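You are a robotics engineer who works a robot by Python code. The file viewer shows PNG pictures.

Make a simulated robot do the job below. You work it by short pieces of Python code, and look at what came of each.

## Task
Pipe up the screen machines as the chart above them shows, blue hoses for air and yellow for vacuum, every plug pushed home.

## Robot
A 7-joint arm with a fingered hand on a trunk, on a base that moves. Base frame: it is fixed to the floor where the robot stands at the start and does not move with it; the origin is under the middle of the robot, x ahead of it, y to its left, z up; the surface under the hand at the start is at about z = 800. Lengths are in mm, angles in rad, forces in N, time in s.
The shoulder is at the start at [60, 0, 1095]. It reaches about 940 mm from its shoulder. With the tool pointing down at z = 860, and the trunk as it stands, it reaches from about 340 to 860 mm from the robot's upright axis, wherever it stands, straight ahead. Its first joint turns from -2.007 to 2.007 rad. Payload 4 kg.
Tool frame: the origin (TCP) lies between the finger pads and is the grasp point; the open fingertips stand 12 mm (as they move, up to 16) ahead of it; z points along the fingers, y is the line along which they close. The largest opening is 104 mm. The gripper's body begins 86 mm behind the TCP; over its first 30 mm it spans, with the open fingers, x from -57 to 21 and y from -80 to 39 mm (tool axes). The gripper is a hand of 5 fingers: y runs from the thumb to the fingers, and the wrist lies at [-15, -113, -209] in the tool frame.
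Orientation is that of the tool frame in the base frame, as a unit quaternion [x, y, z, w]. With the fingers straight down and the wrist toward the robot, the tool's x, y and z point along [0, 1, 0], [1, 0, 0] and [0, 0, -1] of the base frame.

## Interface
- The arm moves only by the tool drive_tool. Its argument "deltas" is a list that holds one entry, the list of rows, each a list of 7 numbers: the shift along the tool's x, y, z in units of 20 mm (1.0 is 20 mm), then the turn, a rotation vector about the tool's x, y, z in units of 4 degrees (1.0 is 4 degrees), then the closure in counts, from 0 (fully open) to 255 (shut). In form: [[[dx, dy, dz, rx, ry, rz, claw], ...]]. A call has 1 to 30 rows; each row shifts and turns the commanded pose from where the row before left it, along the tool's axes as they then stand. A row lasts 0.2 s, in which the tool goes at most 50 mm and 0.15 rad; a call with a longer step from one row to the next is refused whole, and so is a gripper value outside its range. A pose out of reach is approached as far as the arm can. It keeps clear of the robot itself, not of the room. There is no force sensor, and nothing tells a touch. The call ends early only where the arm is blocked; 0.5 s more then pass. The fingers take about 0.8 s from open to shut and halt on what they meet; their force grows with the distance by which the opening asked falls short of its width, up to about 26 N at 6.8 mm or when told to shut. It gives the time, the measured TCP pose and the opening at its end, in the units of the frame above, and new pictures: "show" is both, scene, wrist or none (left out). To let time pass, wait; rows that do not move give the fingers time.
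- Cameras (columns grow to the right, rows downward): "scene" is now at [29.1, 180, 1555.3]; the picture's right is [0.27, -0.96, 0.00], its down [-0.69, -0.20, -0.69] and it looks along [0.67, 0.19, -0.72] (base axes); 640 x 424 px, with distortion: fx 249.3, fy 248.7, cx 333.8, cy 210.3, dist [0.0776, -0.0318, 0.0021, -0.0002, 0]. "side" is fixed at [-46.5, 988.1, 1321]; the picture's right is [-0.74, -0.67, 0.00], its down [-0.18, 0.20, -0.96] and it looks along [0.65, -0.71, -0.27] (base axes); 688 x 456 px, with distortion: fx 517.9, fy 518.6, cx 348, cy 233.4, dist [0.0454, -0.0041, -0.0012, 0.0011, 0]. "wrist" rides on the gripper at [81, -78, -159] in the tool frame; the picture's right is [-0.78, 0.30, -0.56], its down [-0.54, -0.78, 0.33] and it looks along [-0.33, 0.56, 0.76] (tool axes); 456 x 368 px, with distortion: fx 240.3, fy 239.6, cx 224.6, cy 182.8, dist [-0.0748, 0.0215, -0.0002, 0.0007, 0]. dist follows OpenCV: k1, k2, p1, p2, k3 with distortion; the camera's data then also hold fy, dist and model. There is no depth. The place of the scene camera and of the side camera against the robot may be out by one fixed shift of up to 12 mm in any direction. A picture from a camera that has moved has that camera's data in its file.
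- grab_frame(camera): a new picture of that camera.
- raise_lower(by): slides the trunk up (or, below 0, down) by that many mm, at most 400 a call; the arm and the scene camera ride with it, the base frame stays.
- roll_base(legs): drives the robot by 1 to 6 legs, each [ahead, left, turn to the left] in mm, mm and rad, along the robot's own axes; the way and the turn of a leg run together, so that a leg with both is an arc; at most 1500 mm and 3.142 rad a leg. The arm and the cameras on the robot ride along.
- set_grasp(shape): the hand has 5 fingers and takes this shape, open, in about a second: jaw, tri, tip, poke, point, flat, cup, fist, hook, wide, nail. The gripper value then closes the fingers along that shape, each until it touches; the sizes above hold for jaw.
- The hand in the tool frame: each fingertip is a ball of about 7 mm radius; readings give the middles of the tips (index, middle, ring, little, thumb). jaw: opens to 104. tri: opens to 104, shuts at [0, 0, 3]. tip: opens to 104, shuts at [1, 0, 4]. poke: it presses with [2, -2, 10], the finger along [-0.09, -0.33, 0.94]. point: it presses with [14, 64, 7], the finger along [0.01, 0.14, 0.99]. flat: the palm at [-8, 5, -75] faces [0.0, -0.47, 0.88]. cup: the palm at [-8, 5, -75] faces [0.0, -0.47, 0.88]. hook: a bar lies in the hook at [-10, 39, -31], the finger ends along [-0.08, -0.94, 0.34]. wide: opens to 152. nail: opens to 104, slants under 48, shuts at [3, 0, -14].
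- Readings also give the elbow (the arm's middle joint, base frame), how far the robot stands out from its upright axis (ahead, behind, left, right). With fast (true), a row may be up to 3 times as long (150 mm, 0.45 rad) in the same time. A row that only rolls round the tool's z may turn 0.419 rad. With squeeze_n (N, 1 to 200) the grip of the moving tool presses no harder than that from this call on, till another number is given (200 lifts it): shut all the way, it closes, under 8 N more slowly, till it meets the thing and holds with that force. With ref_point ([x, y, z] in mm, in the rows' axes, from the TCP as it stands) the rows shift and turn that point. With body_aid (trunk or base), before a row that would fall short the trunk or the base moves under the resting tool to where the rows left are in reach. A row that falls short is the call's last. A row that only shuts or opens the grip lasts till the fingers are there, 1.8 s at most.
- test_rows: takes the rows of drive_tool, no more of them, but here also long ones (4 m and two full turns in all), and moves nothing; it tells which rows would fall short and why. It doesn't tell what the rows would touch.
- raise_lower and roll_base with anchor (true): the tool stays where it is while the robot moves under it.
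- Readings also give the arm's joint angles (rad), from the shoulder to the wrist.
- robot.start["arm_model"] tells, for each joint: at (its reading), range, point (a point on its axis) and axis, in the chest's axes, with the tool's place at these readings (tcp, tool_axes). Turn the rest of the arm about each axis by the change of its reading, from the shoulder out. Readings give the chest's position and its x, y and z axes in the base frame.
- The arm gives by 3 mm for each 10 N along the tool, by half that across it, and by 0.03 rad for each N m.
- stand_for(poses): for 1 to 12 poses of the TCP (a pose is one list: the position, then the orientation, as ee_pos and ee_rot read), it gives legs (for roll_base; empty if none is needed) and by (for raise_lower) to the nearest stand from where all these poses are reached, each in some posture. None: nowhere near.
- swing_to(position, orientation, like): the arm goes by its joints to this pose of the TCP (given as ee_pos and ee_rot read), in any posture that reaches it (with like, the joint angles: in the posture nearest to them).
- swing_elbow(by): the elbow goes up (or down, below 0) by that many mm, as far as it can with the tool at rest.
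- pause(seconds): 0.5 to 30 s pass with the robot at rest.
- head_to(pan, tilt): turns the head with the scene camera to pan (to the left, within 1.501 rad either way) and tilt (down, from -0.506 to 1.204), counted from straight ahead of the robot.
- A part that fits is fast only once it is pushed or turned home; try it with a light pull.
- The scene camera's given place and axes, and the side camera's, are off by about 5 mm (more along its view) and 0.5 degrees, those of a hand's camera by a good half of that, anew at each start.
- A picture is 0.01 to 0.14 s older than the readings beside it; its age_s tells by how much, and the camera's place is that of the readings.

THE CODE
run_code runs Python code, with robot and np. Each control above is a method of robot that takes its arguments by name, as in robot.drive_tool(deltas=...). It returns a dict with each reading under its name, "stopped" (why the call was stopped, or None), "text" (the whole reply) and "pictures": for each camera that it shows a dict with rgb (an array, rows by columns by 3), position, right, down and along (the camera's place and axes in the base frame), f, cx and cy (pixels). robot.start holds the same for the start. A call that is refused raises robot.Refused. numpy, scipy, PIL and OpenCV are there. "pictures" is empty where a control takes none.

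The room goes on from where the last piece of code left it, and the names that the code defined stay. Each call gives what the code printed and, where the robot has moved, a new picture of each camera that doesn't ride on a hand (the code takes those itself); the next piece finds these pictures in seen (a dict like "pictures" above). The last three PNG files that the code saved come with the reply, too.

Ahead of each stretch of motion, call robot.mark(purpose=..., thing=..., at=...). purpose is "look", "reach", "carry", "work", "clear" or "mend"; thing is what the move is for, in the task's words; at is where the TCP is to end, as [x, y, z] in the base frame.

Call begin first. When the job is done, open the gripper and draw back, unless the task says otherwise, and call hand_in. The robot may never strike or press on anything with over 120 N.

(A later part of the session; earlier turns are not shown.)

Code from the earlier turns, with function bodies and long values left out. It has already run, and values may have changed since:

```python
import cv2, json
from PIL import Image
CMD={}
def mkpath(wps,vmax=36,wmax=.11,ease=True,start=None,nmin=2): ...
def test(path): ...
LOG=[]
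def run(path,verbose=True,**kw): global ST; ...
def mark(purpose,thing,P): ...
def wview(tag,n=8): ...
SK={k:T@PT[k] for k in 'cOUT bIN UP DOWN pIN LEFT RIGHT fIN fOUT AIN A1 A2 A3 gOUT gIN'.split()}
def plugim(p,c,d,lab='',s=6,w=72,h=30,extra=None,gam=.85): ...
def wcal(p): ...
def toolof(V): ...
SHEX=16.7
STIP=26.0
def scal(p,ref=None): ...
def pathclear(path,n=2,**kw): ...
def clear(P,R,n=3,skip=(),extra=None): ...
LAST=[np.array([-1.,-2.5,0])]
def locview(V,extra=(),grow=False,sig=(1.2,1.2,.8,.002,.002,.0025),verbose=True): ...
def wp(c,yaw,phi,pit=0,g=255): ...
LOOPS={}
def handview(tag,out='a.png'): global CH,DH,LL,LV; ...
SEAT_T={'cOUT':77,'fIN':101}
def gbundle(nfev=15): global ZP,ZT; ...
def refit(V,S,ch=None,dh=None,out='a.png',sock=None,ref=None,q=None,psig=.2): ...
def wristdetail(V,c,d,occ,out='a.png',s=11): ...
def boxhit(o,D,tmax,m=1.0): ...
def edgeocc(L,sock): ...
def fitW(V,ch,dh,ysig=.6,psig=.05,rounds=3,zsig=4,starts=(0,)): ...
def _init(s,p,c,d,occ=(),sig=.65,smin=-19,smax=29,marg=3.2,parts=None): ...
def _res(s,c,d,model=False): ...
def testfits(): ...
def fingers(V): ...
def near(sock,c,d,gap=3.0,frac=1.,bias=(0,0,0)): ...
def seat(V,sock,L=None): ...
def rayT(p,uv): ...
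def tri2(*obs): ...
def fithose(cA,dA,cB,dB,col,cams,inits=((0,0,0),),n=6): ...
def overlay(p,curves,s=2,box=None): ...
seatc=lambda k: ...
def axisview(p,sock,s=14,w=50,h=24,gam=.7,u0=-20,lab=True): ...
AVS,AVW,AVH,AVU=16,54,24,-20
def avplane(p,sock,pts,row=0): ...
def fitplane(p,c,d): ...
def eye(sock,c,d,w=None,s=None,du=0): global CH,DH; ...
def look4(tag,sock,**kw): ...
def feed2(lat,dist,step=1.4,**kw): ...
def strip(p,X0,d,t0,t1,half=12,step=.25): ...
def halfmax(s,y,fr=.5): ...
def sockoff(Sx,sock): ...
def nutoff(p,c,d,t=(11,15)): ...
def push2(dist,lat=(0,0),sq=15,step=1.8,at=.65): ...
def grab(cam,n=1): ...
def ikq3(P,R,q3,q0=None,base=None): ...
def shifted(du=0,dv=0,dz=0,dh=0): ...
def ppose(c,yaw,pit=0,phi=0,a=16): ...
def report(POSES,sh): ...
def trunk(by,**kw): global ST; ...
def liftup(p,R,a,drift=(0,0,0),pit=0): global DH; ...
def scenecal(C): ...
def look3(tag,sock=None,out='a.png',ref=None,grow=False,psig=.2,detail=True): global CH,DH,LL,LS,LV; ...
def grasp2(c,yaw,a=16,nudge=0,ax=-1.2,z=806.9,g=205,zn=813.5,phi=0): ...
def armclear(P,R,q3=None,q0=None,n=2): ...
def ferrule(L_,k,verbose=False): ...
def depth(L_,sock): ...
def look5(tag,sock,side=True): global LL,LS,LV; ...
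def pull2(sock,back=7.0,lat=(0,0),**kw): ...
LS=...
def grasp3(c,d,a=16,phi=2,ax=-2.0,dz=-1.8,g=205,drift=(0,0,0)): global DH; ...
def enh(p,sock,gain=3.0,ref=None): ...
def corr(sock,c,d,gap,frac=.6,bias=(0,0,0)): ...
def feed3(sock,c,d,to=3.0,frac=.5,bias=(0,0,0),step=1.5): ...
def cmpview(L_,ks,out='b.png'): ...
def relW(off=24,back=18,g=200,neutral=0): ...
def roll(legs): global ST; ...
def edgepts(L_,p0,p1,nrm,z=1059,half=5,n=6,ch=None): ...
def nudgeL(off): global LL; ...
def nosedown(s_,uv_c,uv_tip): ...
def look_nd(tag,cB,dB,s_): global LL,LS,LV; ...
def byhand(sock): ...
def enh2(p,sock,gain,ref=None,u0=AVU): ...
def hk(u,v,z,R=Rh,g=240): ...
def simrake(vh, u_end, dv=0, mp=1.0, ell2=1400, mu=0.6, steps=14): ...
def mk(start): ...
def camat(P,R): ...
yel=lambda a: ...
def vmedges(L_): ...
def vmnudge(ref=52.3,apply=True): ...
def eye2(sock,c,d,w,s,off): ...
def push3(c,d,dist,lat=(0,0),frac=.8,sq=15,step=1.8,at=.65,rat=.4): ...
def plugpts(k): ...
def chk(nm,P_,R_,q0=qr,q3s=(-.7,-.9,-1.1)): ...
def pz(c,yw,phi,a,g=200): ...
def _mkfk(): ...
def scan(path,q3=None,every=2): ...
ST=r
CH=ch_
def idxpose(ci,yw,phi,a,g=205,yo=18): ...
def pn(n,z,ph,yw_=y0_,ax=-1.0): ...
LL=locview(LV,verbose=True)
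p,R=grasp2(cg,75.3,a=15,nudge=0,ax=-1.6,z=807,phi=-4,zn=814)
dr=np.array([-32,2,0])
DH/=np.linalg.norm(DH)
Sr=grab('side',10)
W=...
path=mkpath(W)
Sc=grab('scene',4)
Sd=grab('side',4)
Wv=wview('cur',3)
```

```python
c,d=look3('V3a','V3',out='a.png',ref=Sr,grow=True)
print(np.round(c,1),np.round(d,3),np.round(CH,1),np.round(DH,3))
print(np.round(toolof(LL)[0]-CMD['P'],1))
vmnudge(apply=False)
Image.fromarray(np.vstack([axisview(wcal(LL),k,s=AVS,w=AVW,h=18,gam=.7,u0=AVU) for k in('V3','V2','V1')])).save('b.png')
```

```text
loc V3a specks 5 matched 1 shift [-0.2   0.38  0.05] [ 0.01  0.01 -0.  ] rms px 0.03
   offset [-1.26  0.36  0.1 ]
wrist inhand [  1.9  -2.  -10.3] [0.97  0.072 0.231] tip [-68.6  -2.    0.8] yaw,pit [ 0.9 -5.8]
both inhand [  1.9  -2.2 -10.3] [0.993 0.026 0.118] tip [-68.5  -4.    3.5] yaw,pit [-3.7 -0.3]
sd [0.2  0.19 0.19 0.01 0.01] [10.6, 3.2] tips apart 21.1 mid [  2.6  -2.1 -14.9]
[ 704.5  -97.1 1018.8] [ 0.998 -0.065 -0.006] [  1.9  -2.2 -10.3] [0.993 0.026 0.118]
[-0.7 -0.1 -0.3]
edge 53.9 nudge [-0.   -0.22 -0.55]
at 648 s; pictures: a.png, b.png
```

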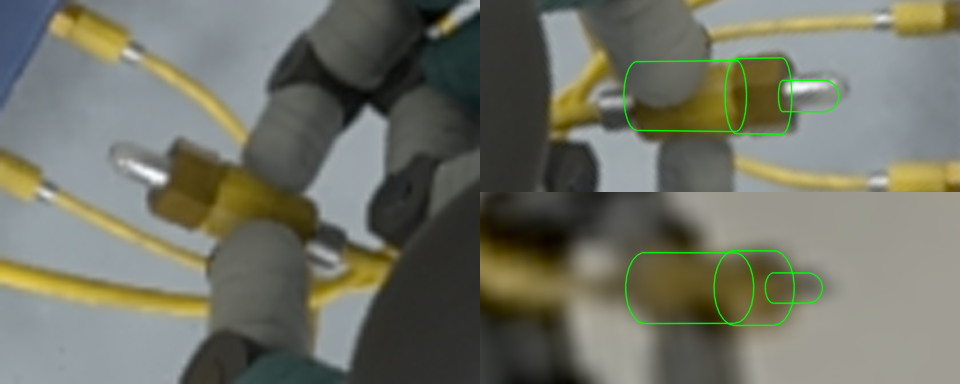

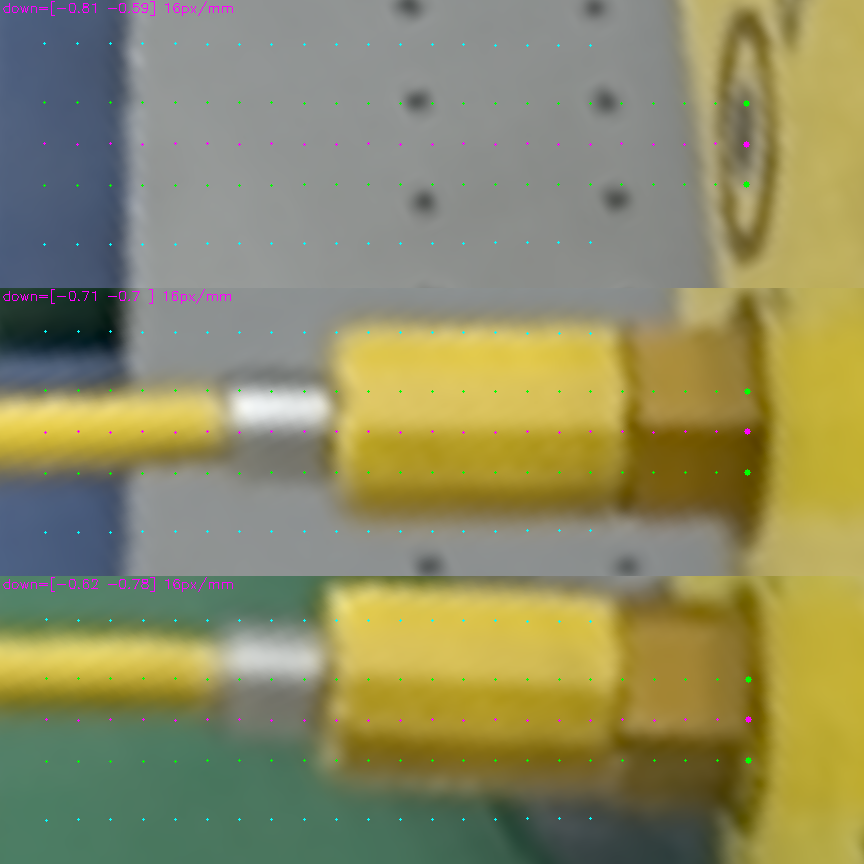

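```python
DH=np.array([.99,.04,.135]);DH/=np.linalg.norm(DH)
w_=wp(SK['V3']-[STIP+14,0,0]+[0,.4,.5],0,62)
path=mkpath([w_],vmax=20)
print(len(path),pathclear(path,3,extra=LOOPS),test(path))
run(path)
c,d=look4('V3b','V3',grow=True)
S16=grab('side',16)
Image.fromarray(np.vstack([enh(S16,'V3',3.0),enh(S16,'V3',3.0,Sr)])).save('b.png')
vmnudge(apply=False)
Image.fromarray(np.vstack([axisview(wcal(LL),k,s=AVS,w=AVW,h=18,gam=.7,u0=AVU) for k in('V2','V1')])).save('d.png')
```

```text
5 [(23.9, 'thTip', 'pl_V2', 4), (25.9, 'thTip', 'pl_V2', 3), (30.0, 'thTip', 'C', 2)] every row is in reach
fingertips at the last pose, as now bent (base frame): [[768.0, -6.0, 1009.0], [754.0, -42.0, 1037.0], [736.0, -48.0, 1040.0], [724.0, -51.0, 1043.0], [764.0, 0.0, 1027.0]]
t 649.6 P [ 758.7  -88.6 1009.4] err [ 0.2 -2.4  0.6] roterr [ 0.26 -0.25 -0.35] gap 4.6 idx [3.6, 8.2, -12.9] th [1.7, -12.4, -16.9] q [ 0.22  1.24 -1.06  0.83  1.36  1.71  0.74] elb [ 495.   56. 1250.]
loc V3b specks 4 matched 0 shift [0. 0. 0.] [0. 0. 0.] rms px None
   offset [-1.26  0.36  0.03]
wrist inhand [  3.1  -1.9 -11.8] [ 0.989 -0.065  0.135] tip [-13.8  -2.2   4.6] yaw,pit [2.4 5.5]
both inhand [  2.8  -1.5 -11. ] [ 0.985 -0.052  0.166] tip [-14.   -1.1   3.2] yaw,pit [3.6 3.9]
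sd [0.25 0.26 0.25 0.02 0.02] [11.4, 3.9] tips apart 21.1 mid [  2.6  -2.1 -14.9]
real err [-0.6 -2.1  1.1]
edge 55.0 nudge [-0.   -0.38 -0.94]
at 650 s; pictures: scene, side, a.png, b.png, d.png
```

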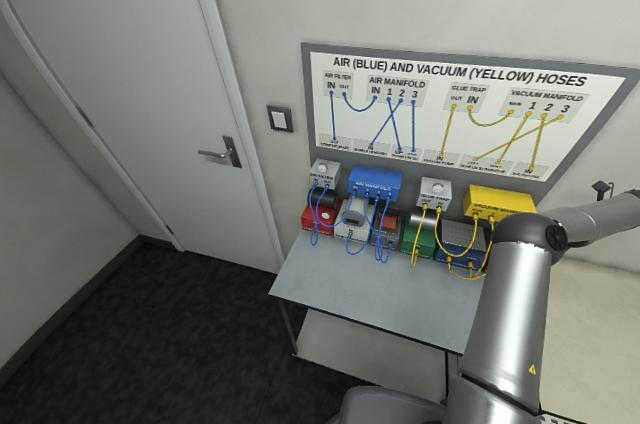

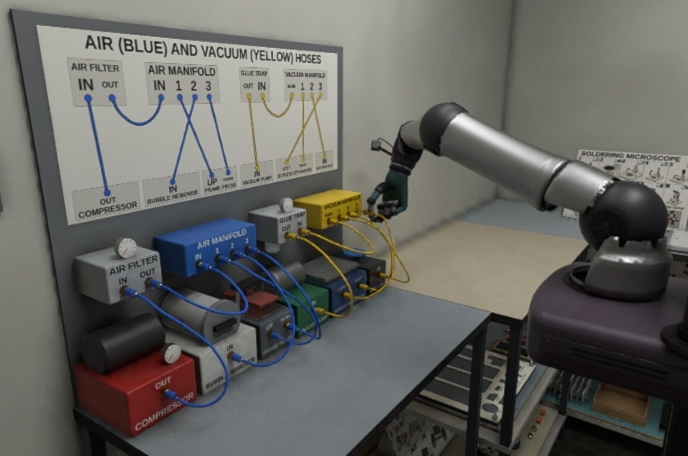

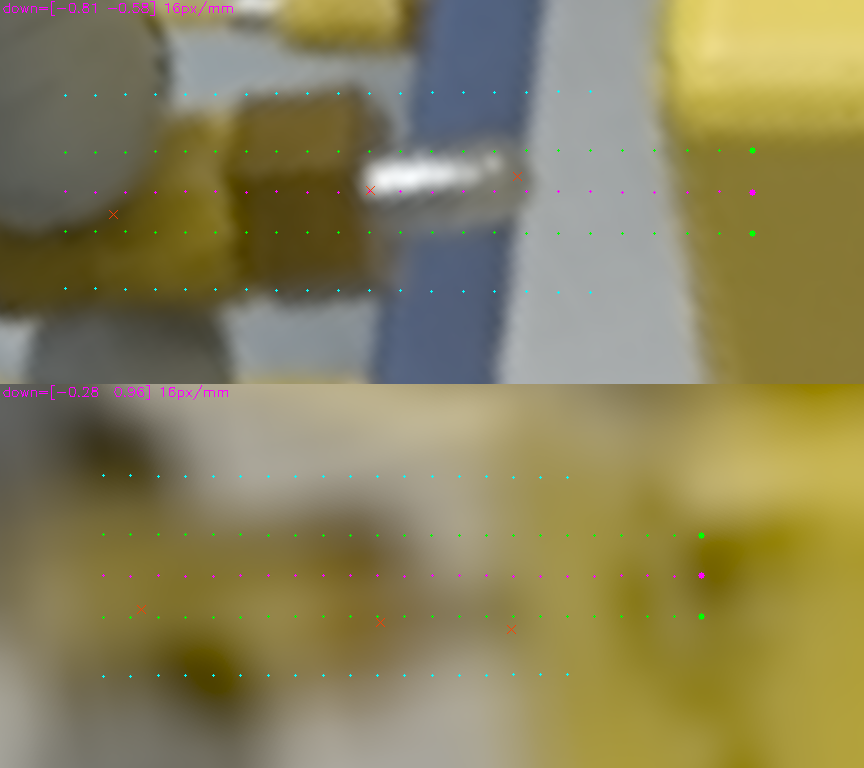

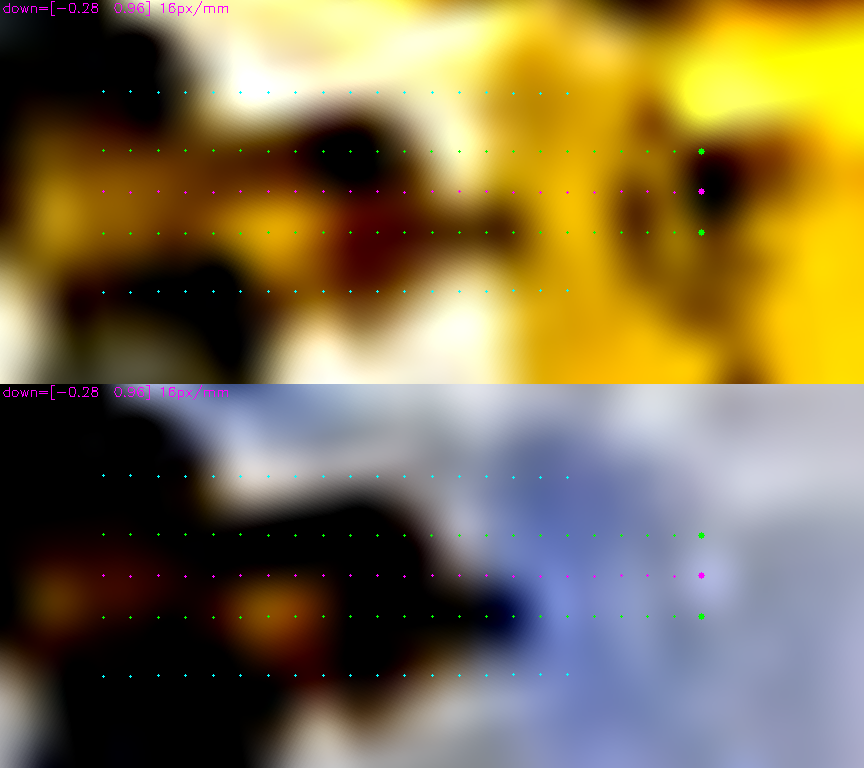

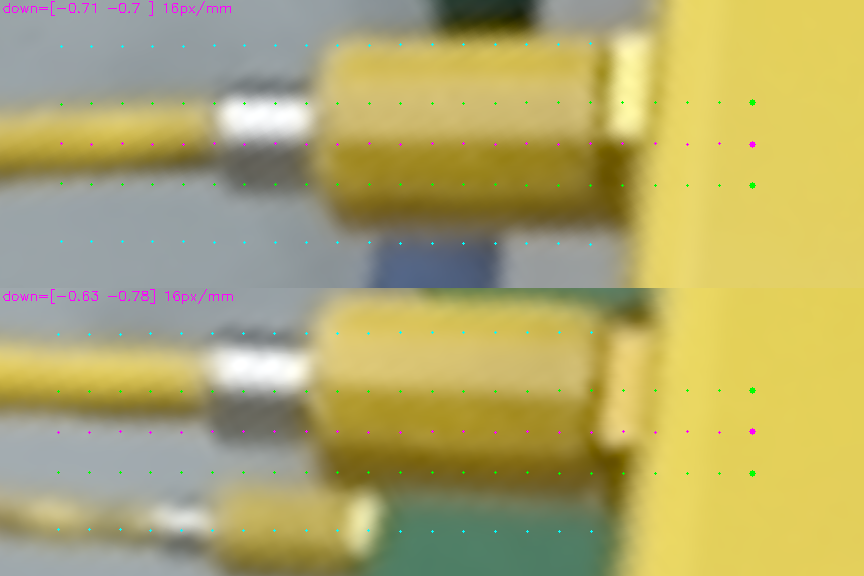

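```python
LLs=LL;LASTs=LAST[0].copy()
c,d=eye2('V3',c,d,w=[(200,209),(300,199),(400,189.5),(500,180)],s=[(60,592),(350,608),(500,616)],off=np.array([.7,-.57,-.41]))
P,R=toolof(LL)
print('by V3a in-hand',np.round(P+R@(np.array([1.9,-2.2,-10.3])+np.array([.993,.026,.118])*STIP)-SK['V3'],1))
print('real err',np.round(P-CMD['P'],1))
Image.fromarray(np.vstack([plugim(wcal(LL),c,d,s=9,w=90,h=36,gam=.7),plugim(scal(LS),c,d,s=9,w=90,h=36,gam=.55)])).save('a.png')
Image.fromarray(np.vstack([enh(Sr,'V3',2.5),enh(Sr,'V2',2.5)])).save('b.png')
```

```text
eye tip [-14.   -1.2   3.1] yaw,pit [3.9 4. ] inhand [  2.8  -1.3 -11.2] [ 0.984 -0.056  0.17 ]
eye tip [-13.3  -1.4   2.3] yaw,pit [3.9 4.1] inhand [  2.7  -1.1 -10.7] [ 0.984 -0.056  0.169]
by V3a in-hand [-14.   -2.7   1.8]
real err [ 0.1 -2.6  0.7]
at 650 s; pictures: a.png, b.png
```

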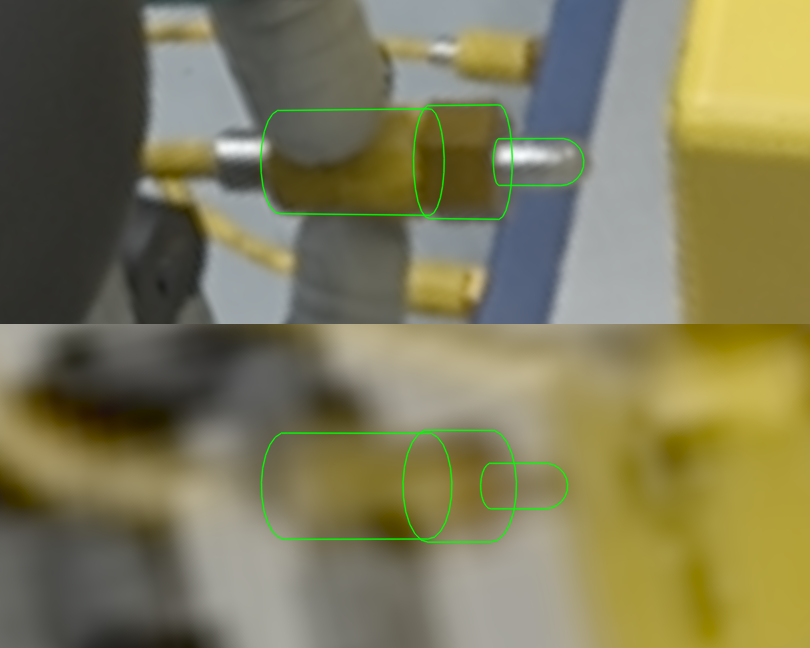

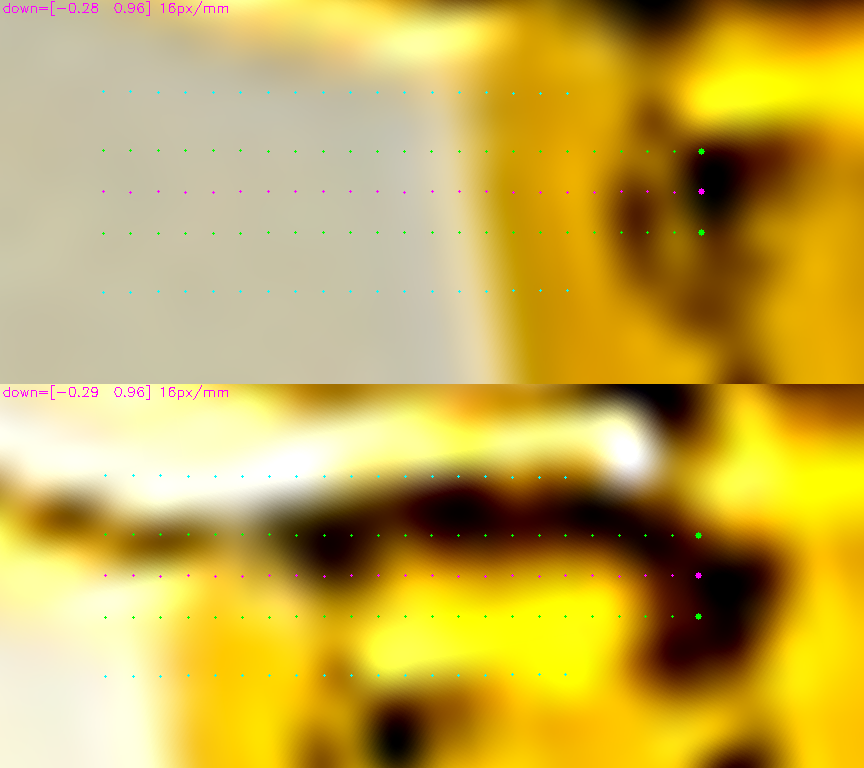

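```python
CH0,DH0=CH.copy(),DH.copy()
mark('work','yellow hose plug into vacuum manifold 3',SK['V3']-[SHEX,0,0])
near('V3',c,d,gap=3.2,frac=.8)
c,d=look4('V3c','V3',grow=True)
byhand('V3')
S16=grab('side',16)
Image.fromarray(np.vstack([enh(S16,'V3',3.0),enh(S16,'V3',3.0,Sr)])).save('b.png')
vmnudge(apply=False)
Image.fromarray(np.vstack([axisview(wcal(LL),k,s=AVS,w=AVW,h=18,gam=.7,u0=AVU) for k in('V2','V1')])).save('d.png')
```

```text
[(19.1, 'thIP', 'VM', 3), (20.1, 'thTip', 'pl_V2', 2)]
t 650.7 P [ 767.9  -85.6 1007.5] err [-0.7 -2.3 -0.5] roterr [ 0.33 -0.02  0.03] gap 4.6 idx [3.6, 8.2, -12.9] th [1.7, -12.4, -16.9] q [ 0.23  1.26 -1.06  0.76  1.34  1.73  0.86] elb [ 497.   55. 1242.]
loc V3c specks 0 matched 0 shift [0. 0. 0.] [0. 0. 0.] rms px None
   offset [-0.56 -0.21 -0.11]
wrist inhand [  3.2  -2.  -11.7] [ 0.985 -0.044  0.169] tip [-4.2  0.3  0.4] yaw,pit [0.9 0.1]
both inhand [  2.7  -1.5 -10.8] [ 0.981 -0.031  0.194] tip [-4.6  1.3 -1. ] yaw,pit [ 1.8 -1.3]
sd [0.24 0.33 0.39 0.02 0.02] [7.7, 6.0] tips apart 21.1 mid [  2.6  -2.1 -14.9]
real err [-1.3 -1.9  0.2]
tip by kept in-hand pose [-4.6  0.9 -0.6]
edge 53.5 nudge [-0.   -0.15 -0.4 ]
at 651 s; pictures: scene, side, a.png, b.png, d.png
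```

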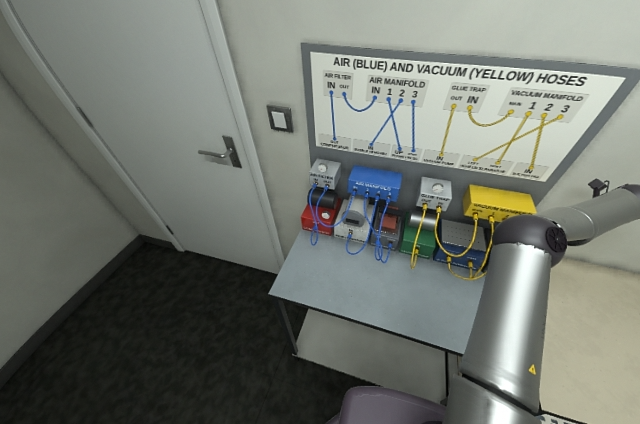

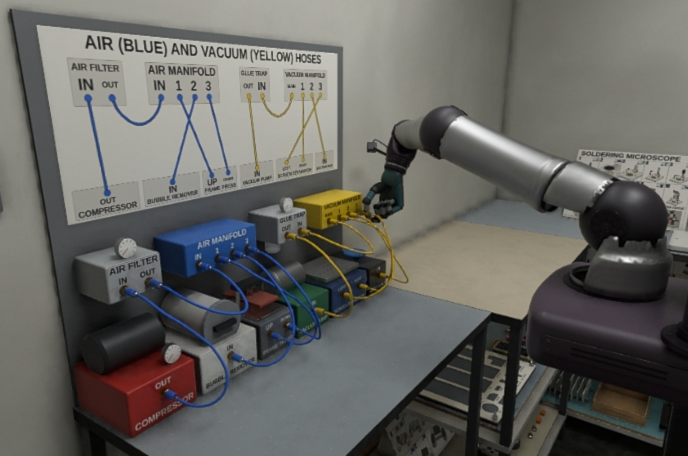

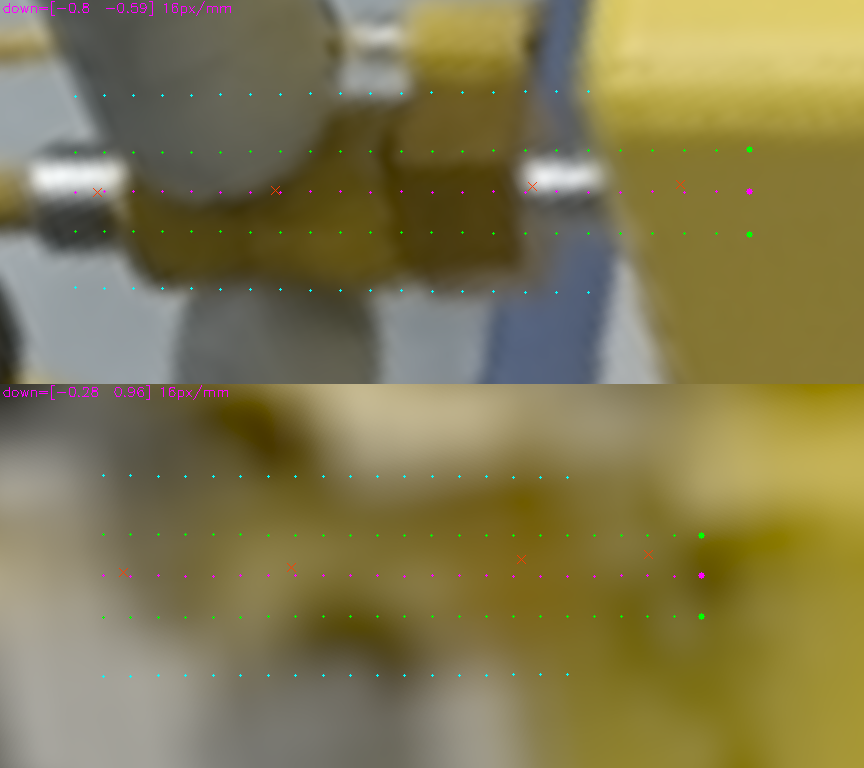

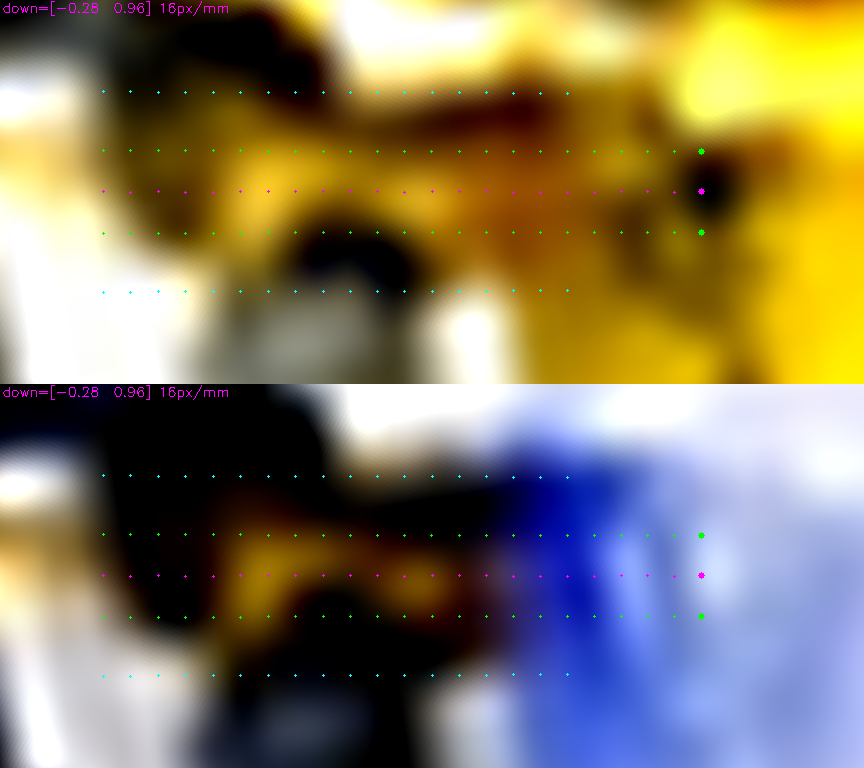

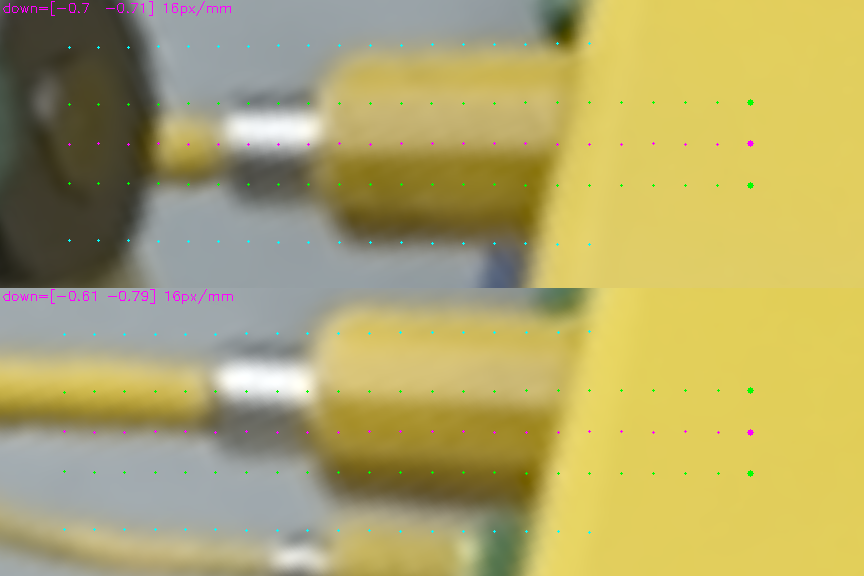

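```python
CH,DH=CH0.copy(),DH0.copy()
feed2((-.8,.5),7.6)
look5('V3d','V3')
Image.fromarray(np.vstack([axisview(wcal(LL),k,s=AVS,w=AVW,h=18,gam=.7,u0=AVU) for k in('V2','V1')])).save('d.png')
```

```text
t 652.6 P [ 775.9  -87.5 1008. ] err [-0.4 -3.3 -0.5] roterr [ 0.33 -0.05 -0.13] gap 4.2 idx [3.6, 8.2, -12.9] th [1.4, -13.1, -15.4] q [ 0.25  1.28 -1.08  0.7   1.38  1.74  0.89] elb [ 497.   44. 1234.]
loc V3d specks 3 matched 0 shift [0. 0. 0.] [0. 0. 0.] rms px None
   offset [-0.56 -0.21 -0.03]
real err [-0.6 -2.7  0.3] tip by in-hand [ 3.7 -0.7  0.1]
seat -7.27 inhand [ 0.8 -1.9 -9.8]
ferrule u (seated about -29.7): {}
at 653 s; pictures: scene, side, a.png, d.png
```

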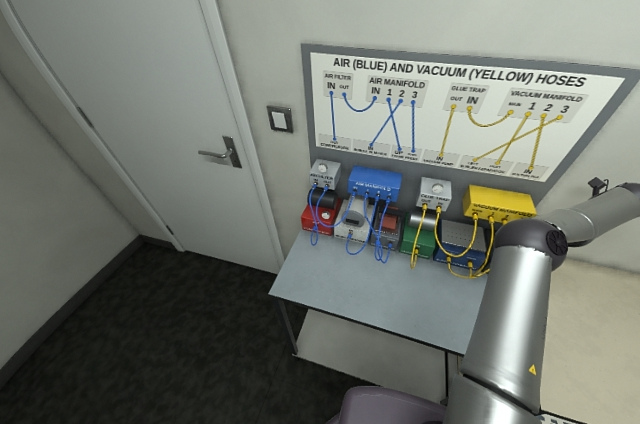

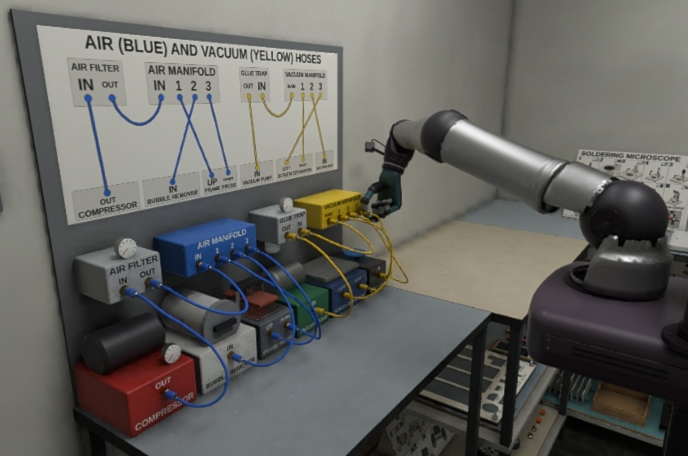

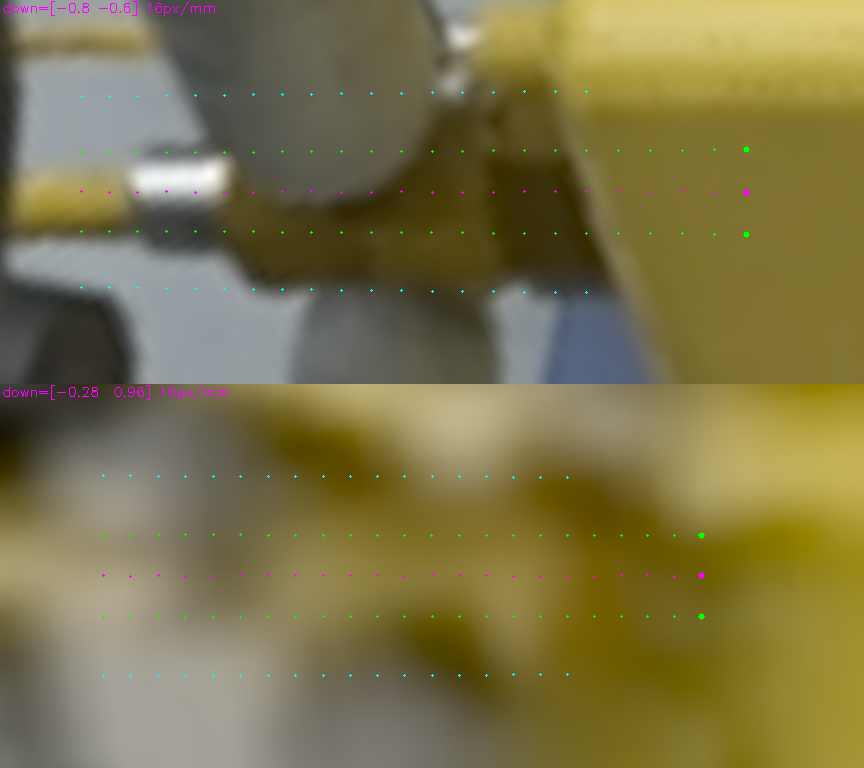

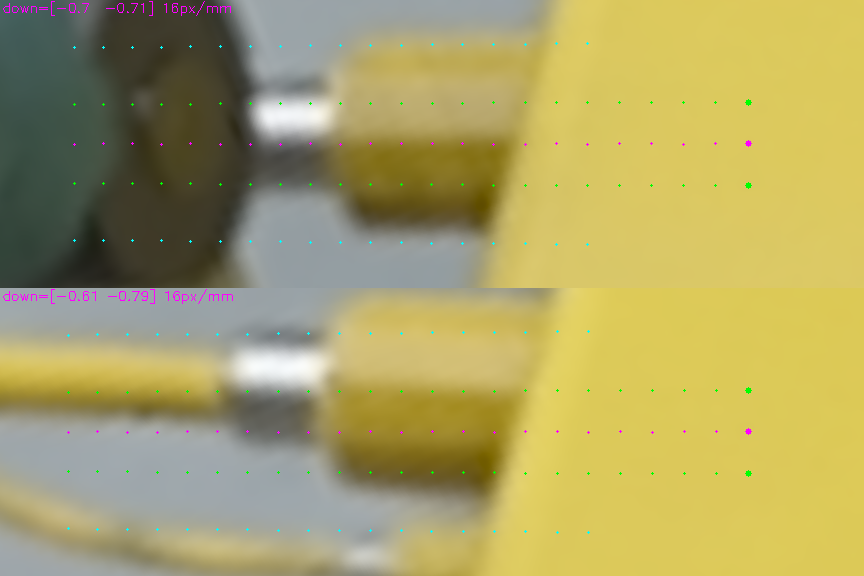

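```python
push2(13.0,(1.3,1.0),sq=15)
look5('V3e','V3')
Image.fromarray(np.vstack([axisview(wcal(LL),k,s=AVS,w=AVW,h=18,gam=.7,u0=AVU) for k in('V2','V1')])).save('d.png')
```

```text
t 654.6 P [ 785.7  -87.  1008.8] err [-3.5 -4.2 -0.7] roterr [ 0.36  0.12 -0.43] gap 3.9 idx [2.5, 9.6, -12.7] th [-0.4, -11.9, -15.0] q [ 0.28  1.31 -1.06  0.62  1.38  1.74  0.95] elb [ 498.   37. 1227.]
loc V3e specks 0 matched 0 shift [0. 0. 0.] [0. 0. 0.] rms px None
   offset [-0.56 -0.21 -0.01]
real err [-5.3 -3.6 -0.5] tip by in-hand [12.  -0.5  0.1]
seat -1.53 inhand [ -1.6  -1.5 -10.8]
ferrule u (seated about -29.7): {'V3': -30.9}
at 655 s; pictures: scene, side, a.png, d.png
```

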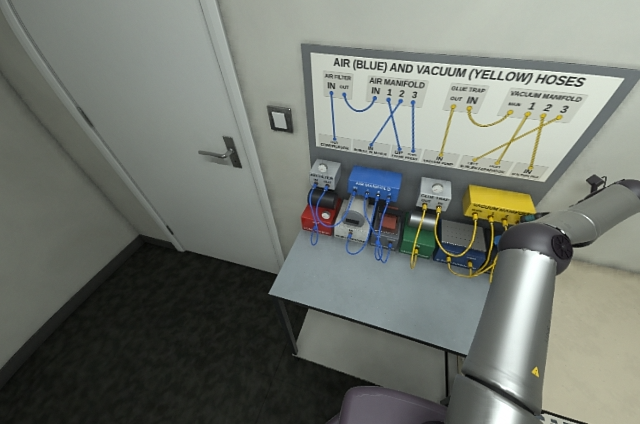

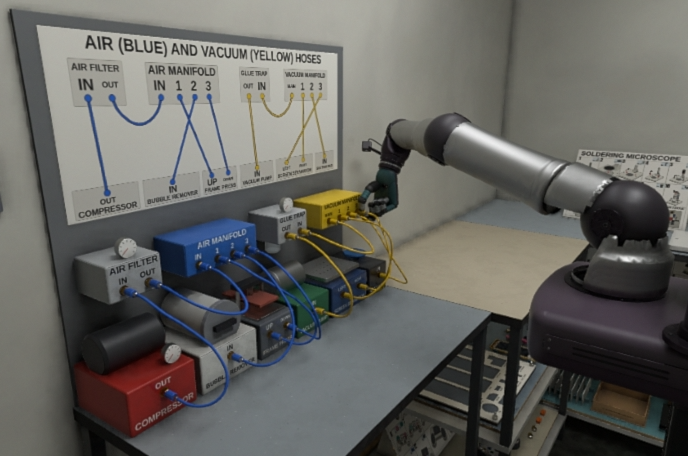

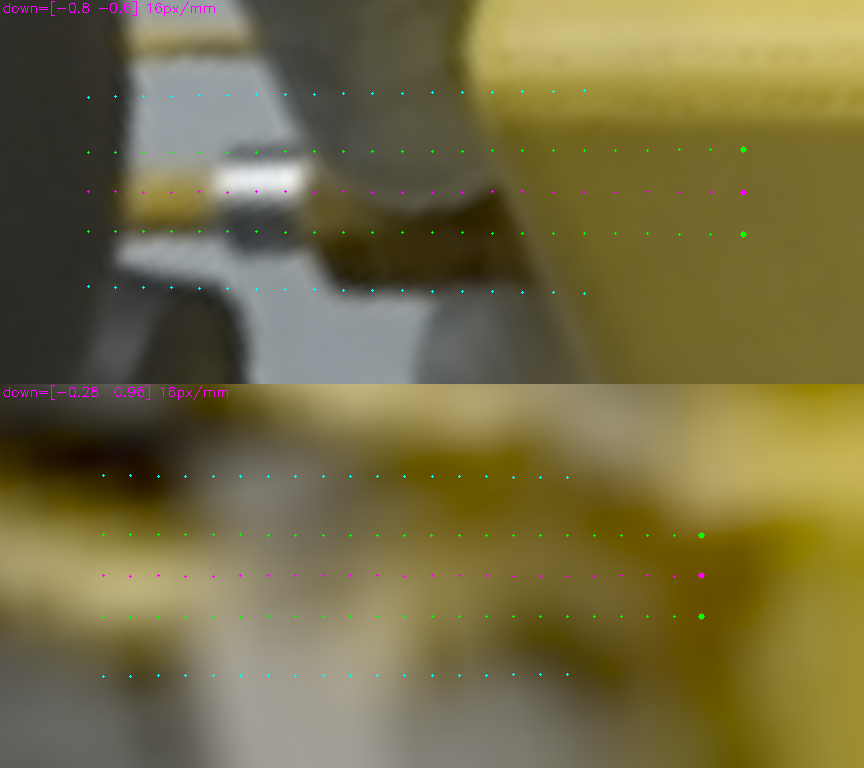

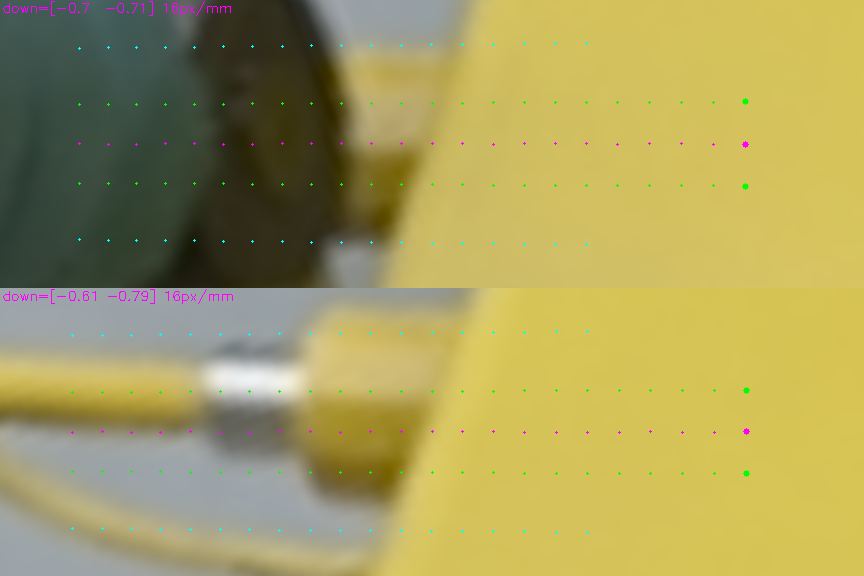

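```python
pull2('V3',10.5,(-.6,-.3))
V=wview('pullV3',3);Lb=locview(V,verbose=False)
Image.fromarray(np.vstack([axisview(wcal(Lb),k,s=AVS,w=AVW,h=18,gam=.7,u0=AVU) for k in('V3','V2','V1')])).save('d.png')
```

```text
t 655.7 P [ 780.3  -84.6 1009.8] err [ 1.5 -1.2  0.6] roterr [ 0.3  -0.21 -0.09] gap 4.1 idx [3.5, 8.5, -12.3] th [4.1, -11.7, -14.7] q [ 0.26  1.28 -1.07  0.68  1.37  1.74  0.91] elb [ 498.   45. 1232.]
seat pulled -1.04 tool moved [-3.07  2.76  1.51] real err [ 2.1 -0.3  1.3]
ferrule u (seated about -29.7): {}
at 656 s; pictures: scene, side, a.png, d.png
```

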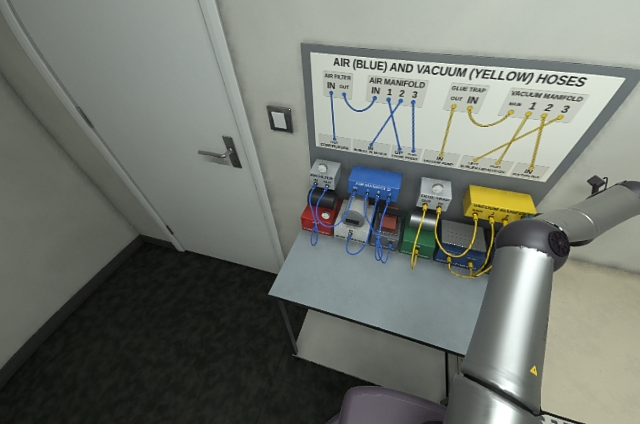

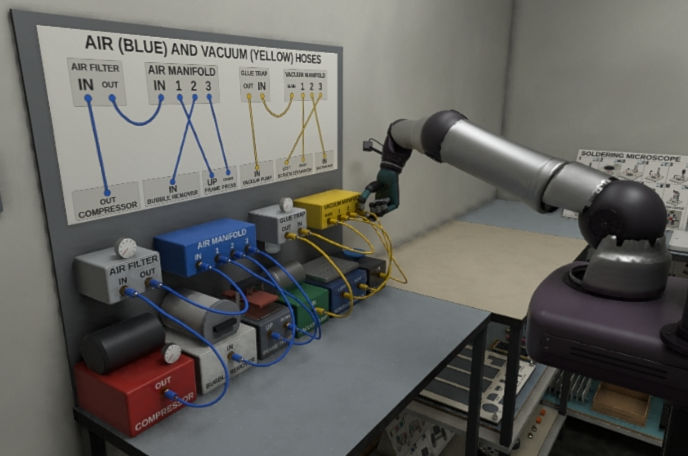

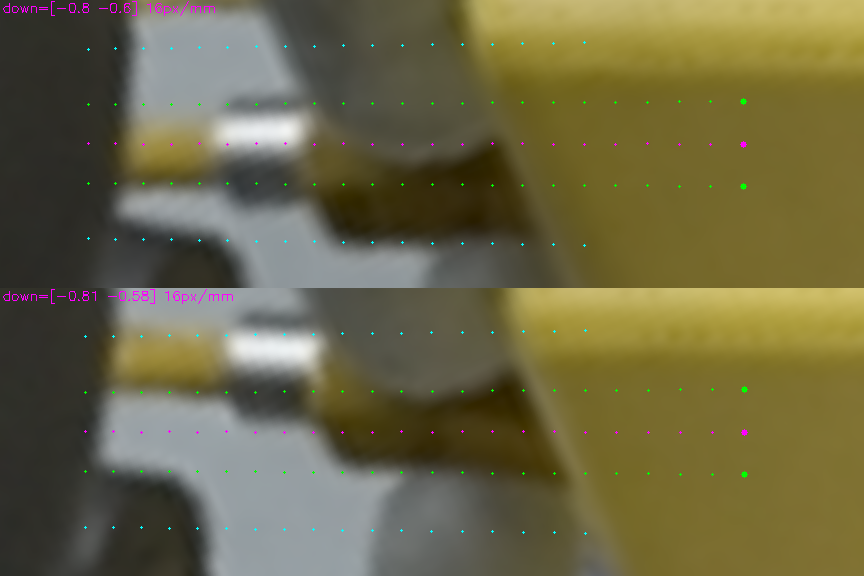

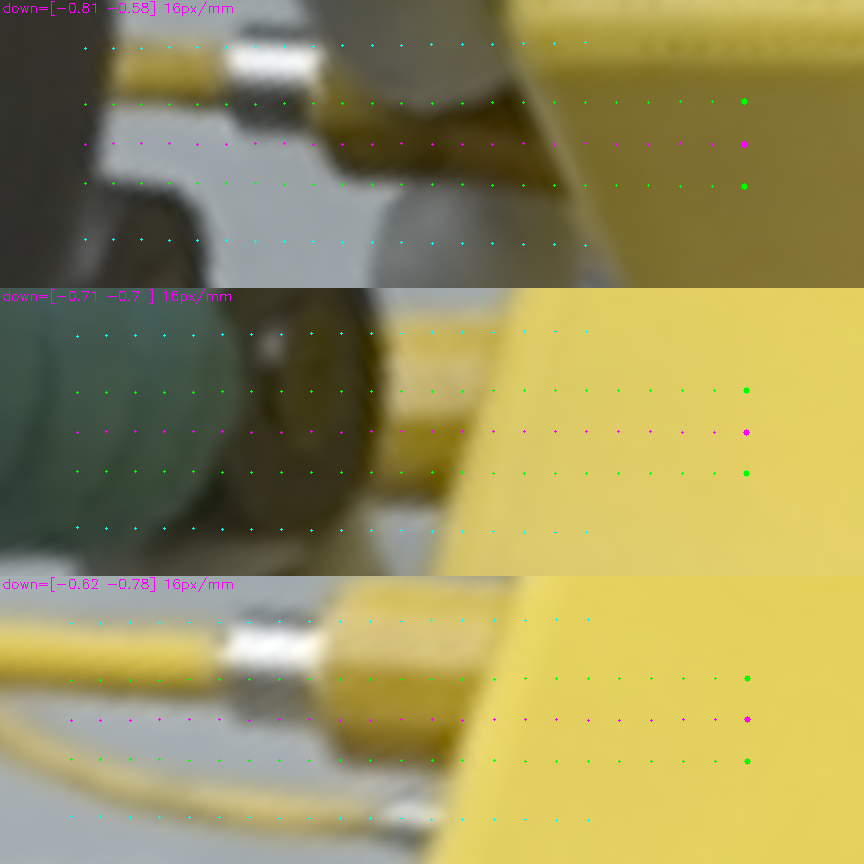

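```python
SEAT_T['V3']=ST['time']
CMD0=dict(CMD)
CMD['P']=CMD['P']+np.array([0,-1.1,-.8])
W=relW(neutral=2.4);W[1]=(W[1][0]+[0,0,8],W[1][1],W[1][2])
CMD.update(CMD0)
Pe,Re,_=pz((690,-128,1045),2,58,12,200)
P1=CMD['P']+np.array([2.4,-1.1,-.8]);R1=CMD['R']
path=mkpath(W+[(Pe,Re,185)],start=(P1,R1,200))
LOOPS['pl_V3']=(SK['V3']-np.outer(np.linspace(0,32,9),[1,0,0]),7.)
print(pathclear(path,4,extra={k:v for k,v in LOOPS.items() if k!='pl_V3'}));print([np.round(p[0]) for p in path])
mark('clear','yellow hose plug at vacuum manifold 3',Pe)
run([(P1,R1,255),(P1,R1,200)],verbose=False)
run(path)
LV=wview('finV',8);LL=locview(LV,grow=True)
depth(LL,'V3')
Image.fromarray(np.vstack([axisview(wcal(LL),k,s=12,w=AVW,h=18,gam=.7,u0=AVU) for k in('V3','V2','V1','MAIN')])).save('a.png')
Image.fromarray(LV['rgb']).resize((1368,1104),Image.BICUBIC).save('b.png')
```

```text
[(8.2, 'thIP', 'VM', 0), (18.8, 'thIP', 'VM', 1), (44.8, 'iTip', 'VM', 2), (68.4, 'iTip', 'C', 3)]
[array([ 780.,  -93., 1012.]), array([ 771., -102., 1026.]), array([ 746., -110., 1034.]), array([ 719., -114., 1036.]), array([ 700., -116., 1036.]), array([ 690., -116., 1037.])]
t 658.9 P [ 689.7 -117.5 1035.5] err [-0.7 -1.6 -1. ] roterr [ 0.42 -0.14 -0.26] gap 28.5 idx [2.2, 21.5, -14.3] th [1.6, -22.0, -15.0] q [ 0.15  1.13 -1.17  1.12  1.3   1.7   0.56] elb [ 483.   83. 1284.]
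loc finV specks 4 matched 1 shift [0.53 0.3  0.01] [ 0.01 -0.02 -0.  ] rms px 0.04
   offset [-0.03  0.09  0.01]
ferrule u (seated about -29.7): {'UP': -29.7}
at 659 s; pictures: scene, side, a.png, b.png
```

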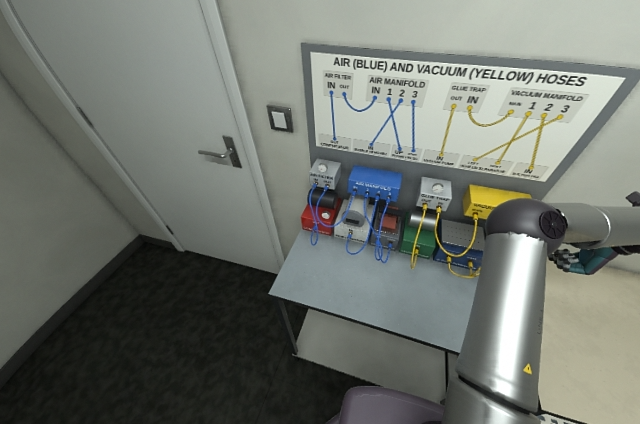

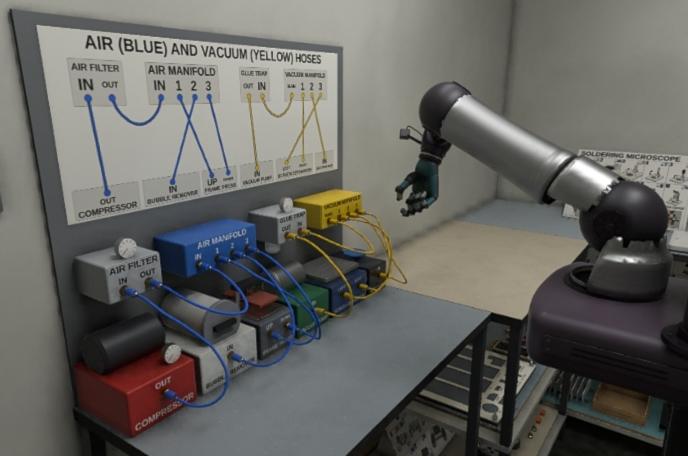

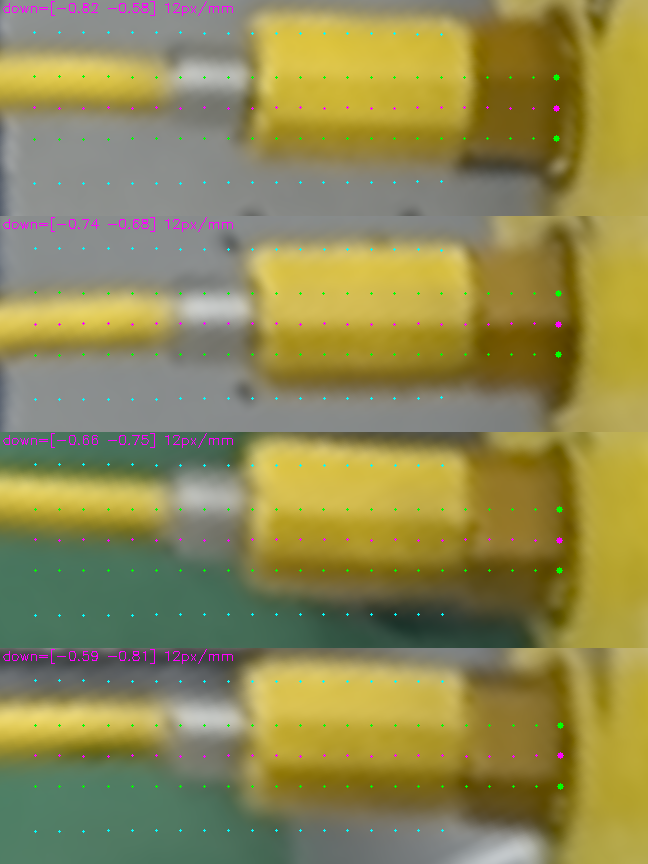

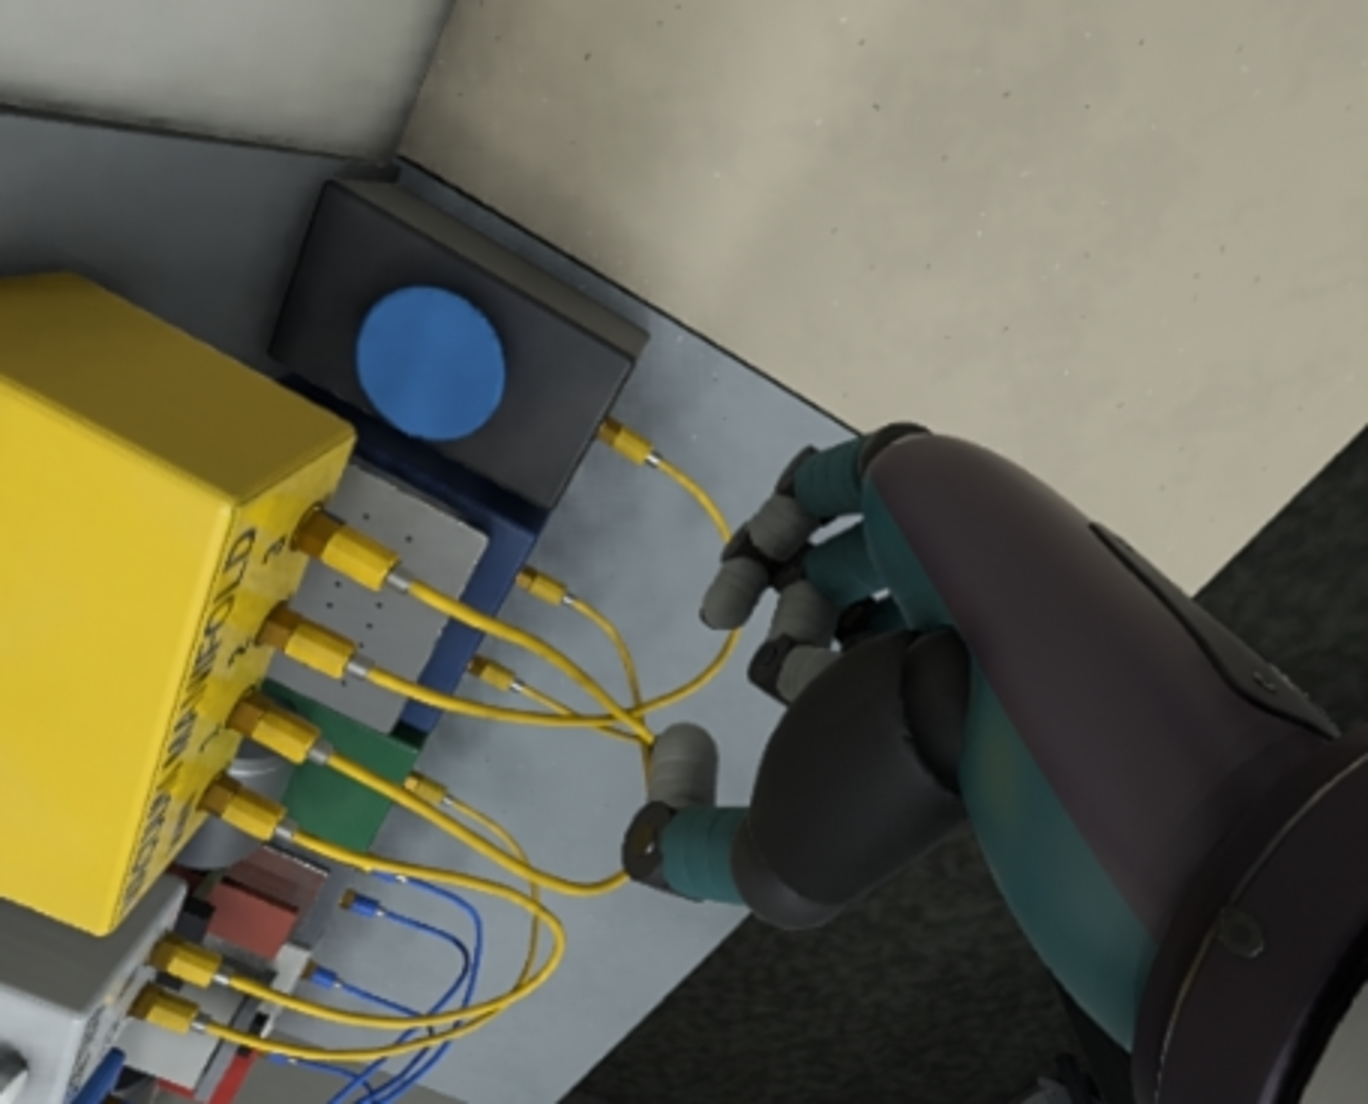

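```python
print(list(SK.keys()))
def lab(im,t):
    im=np.ascontiguousarray(im);cv2.putText(im,t,(5,im.shape[0]-8),cv2.FONT_HERSHEY_SIMPLEX,.7,(255,255,255),2);return im
ks=['sIN','RIGHT','LEFT','pIN','gIN','gOUT','UP','bIN']
ims=[lab(axisview(wcal(LL),k,s=9,w=AVW,h=20,gam=.7,u0=AVU),k) for k in ks]
Image.fromarray(np.hstack([np.vstack(ims[:4]),np.vstack(ims[4:])])).save('a.png')
Sf=grab('side',16)
ks=['cOUT','fIN','fOUT','AIN','A1','A2','A3','bIN','UP','DOWN']
ims=[lab(axisview(scal(Sf),k,s=9,w=AVW+10,h=22,gam=.6,u0=AVU-4)[::-1,::-1],k) for k in ks]
Image.fromarray(np.hstack([np.vstack(ims[:5]),np.vstack(ims[5:])])).save('b.png')
Image.fromarray((255*(Sf['rgbf'][170:440,60:430]/255)**.8).astype(np.uint8)).resize((1480,1080),Image.BICUBIC).save('c.png')
```

```text
['cOUT', 'bIN', 'UP', 'DOWN', 'pIN', 'LEFT', 'RIGHT', 'fIN', 'fOUT', 'AIN', 'A1', 'A2', 'A3', 'gOUT', 'gIN', 'MAIN', 'V1', 'V2', 'V3', 'sIN']
at 659 s; pictures: a.png, b.png, c.png
```

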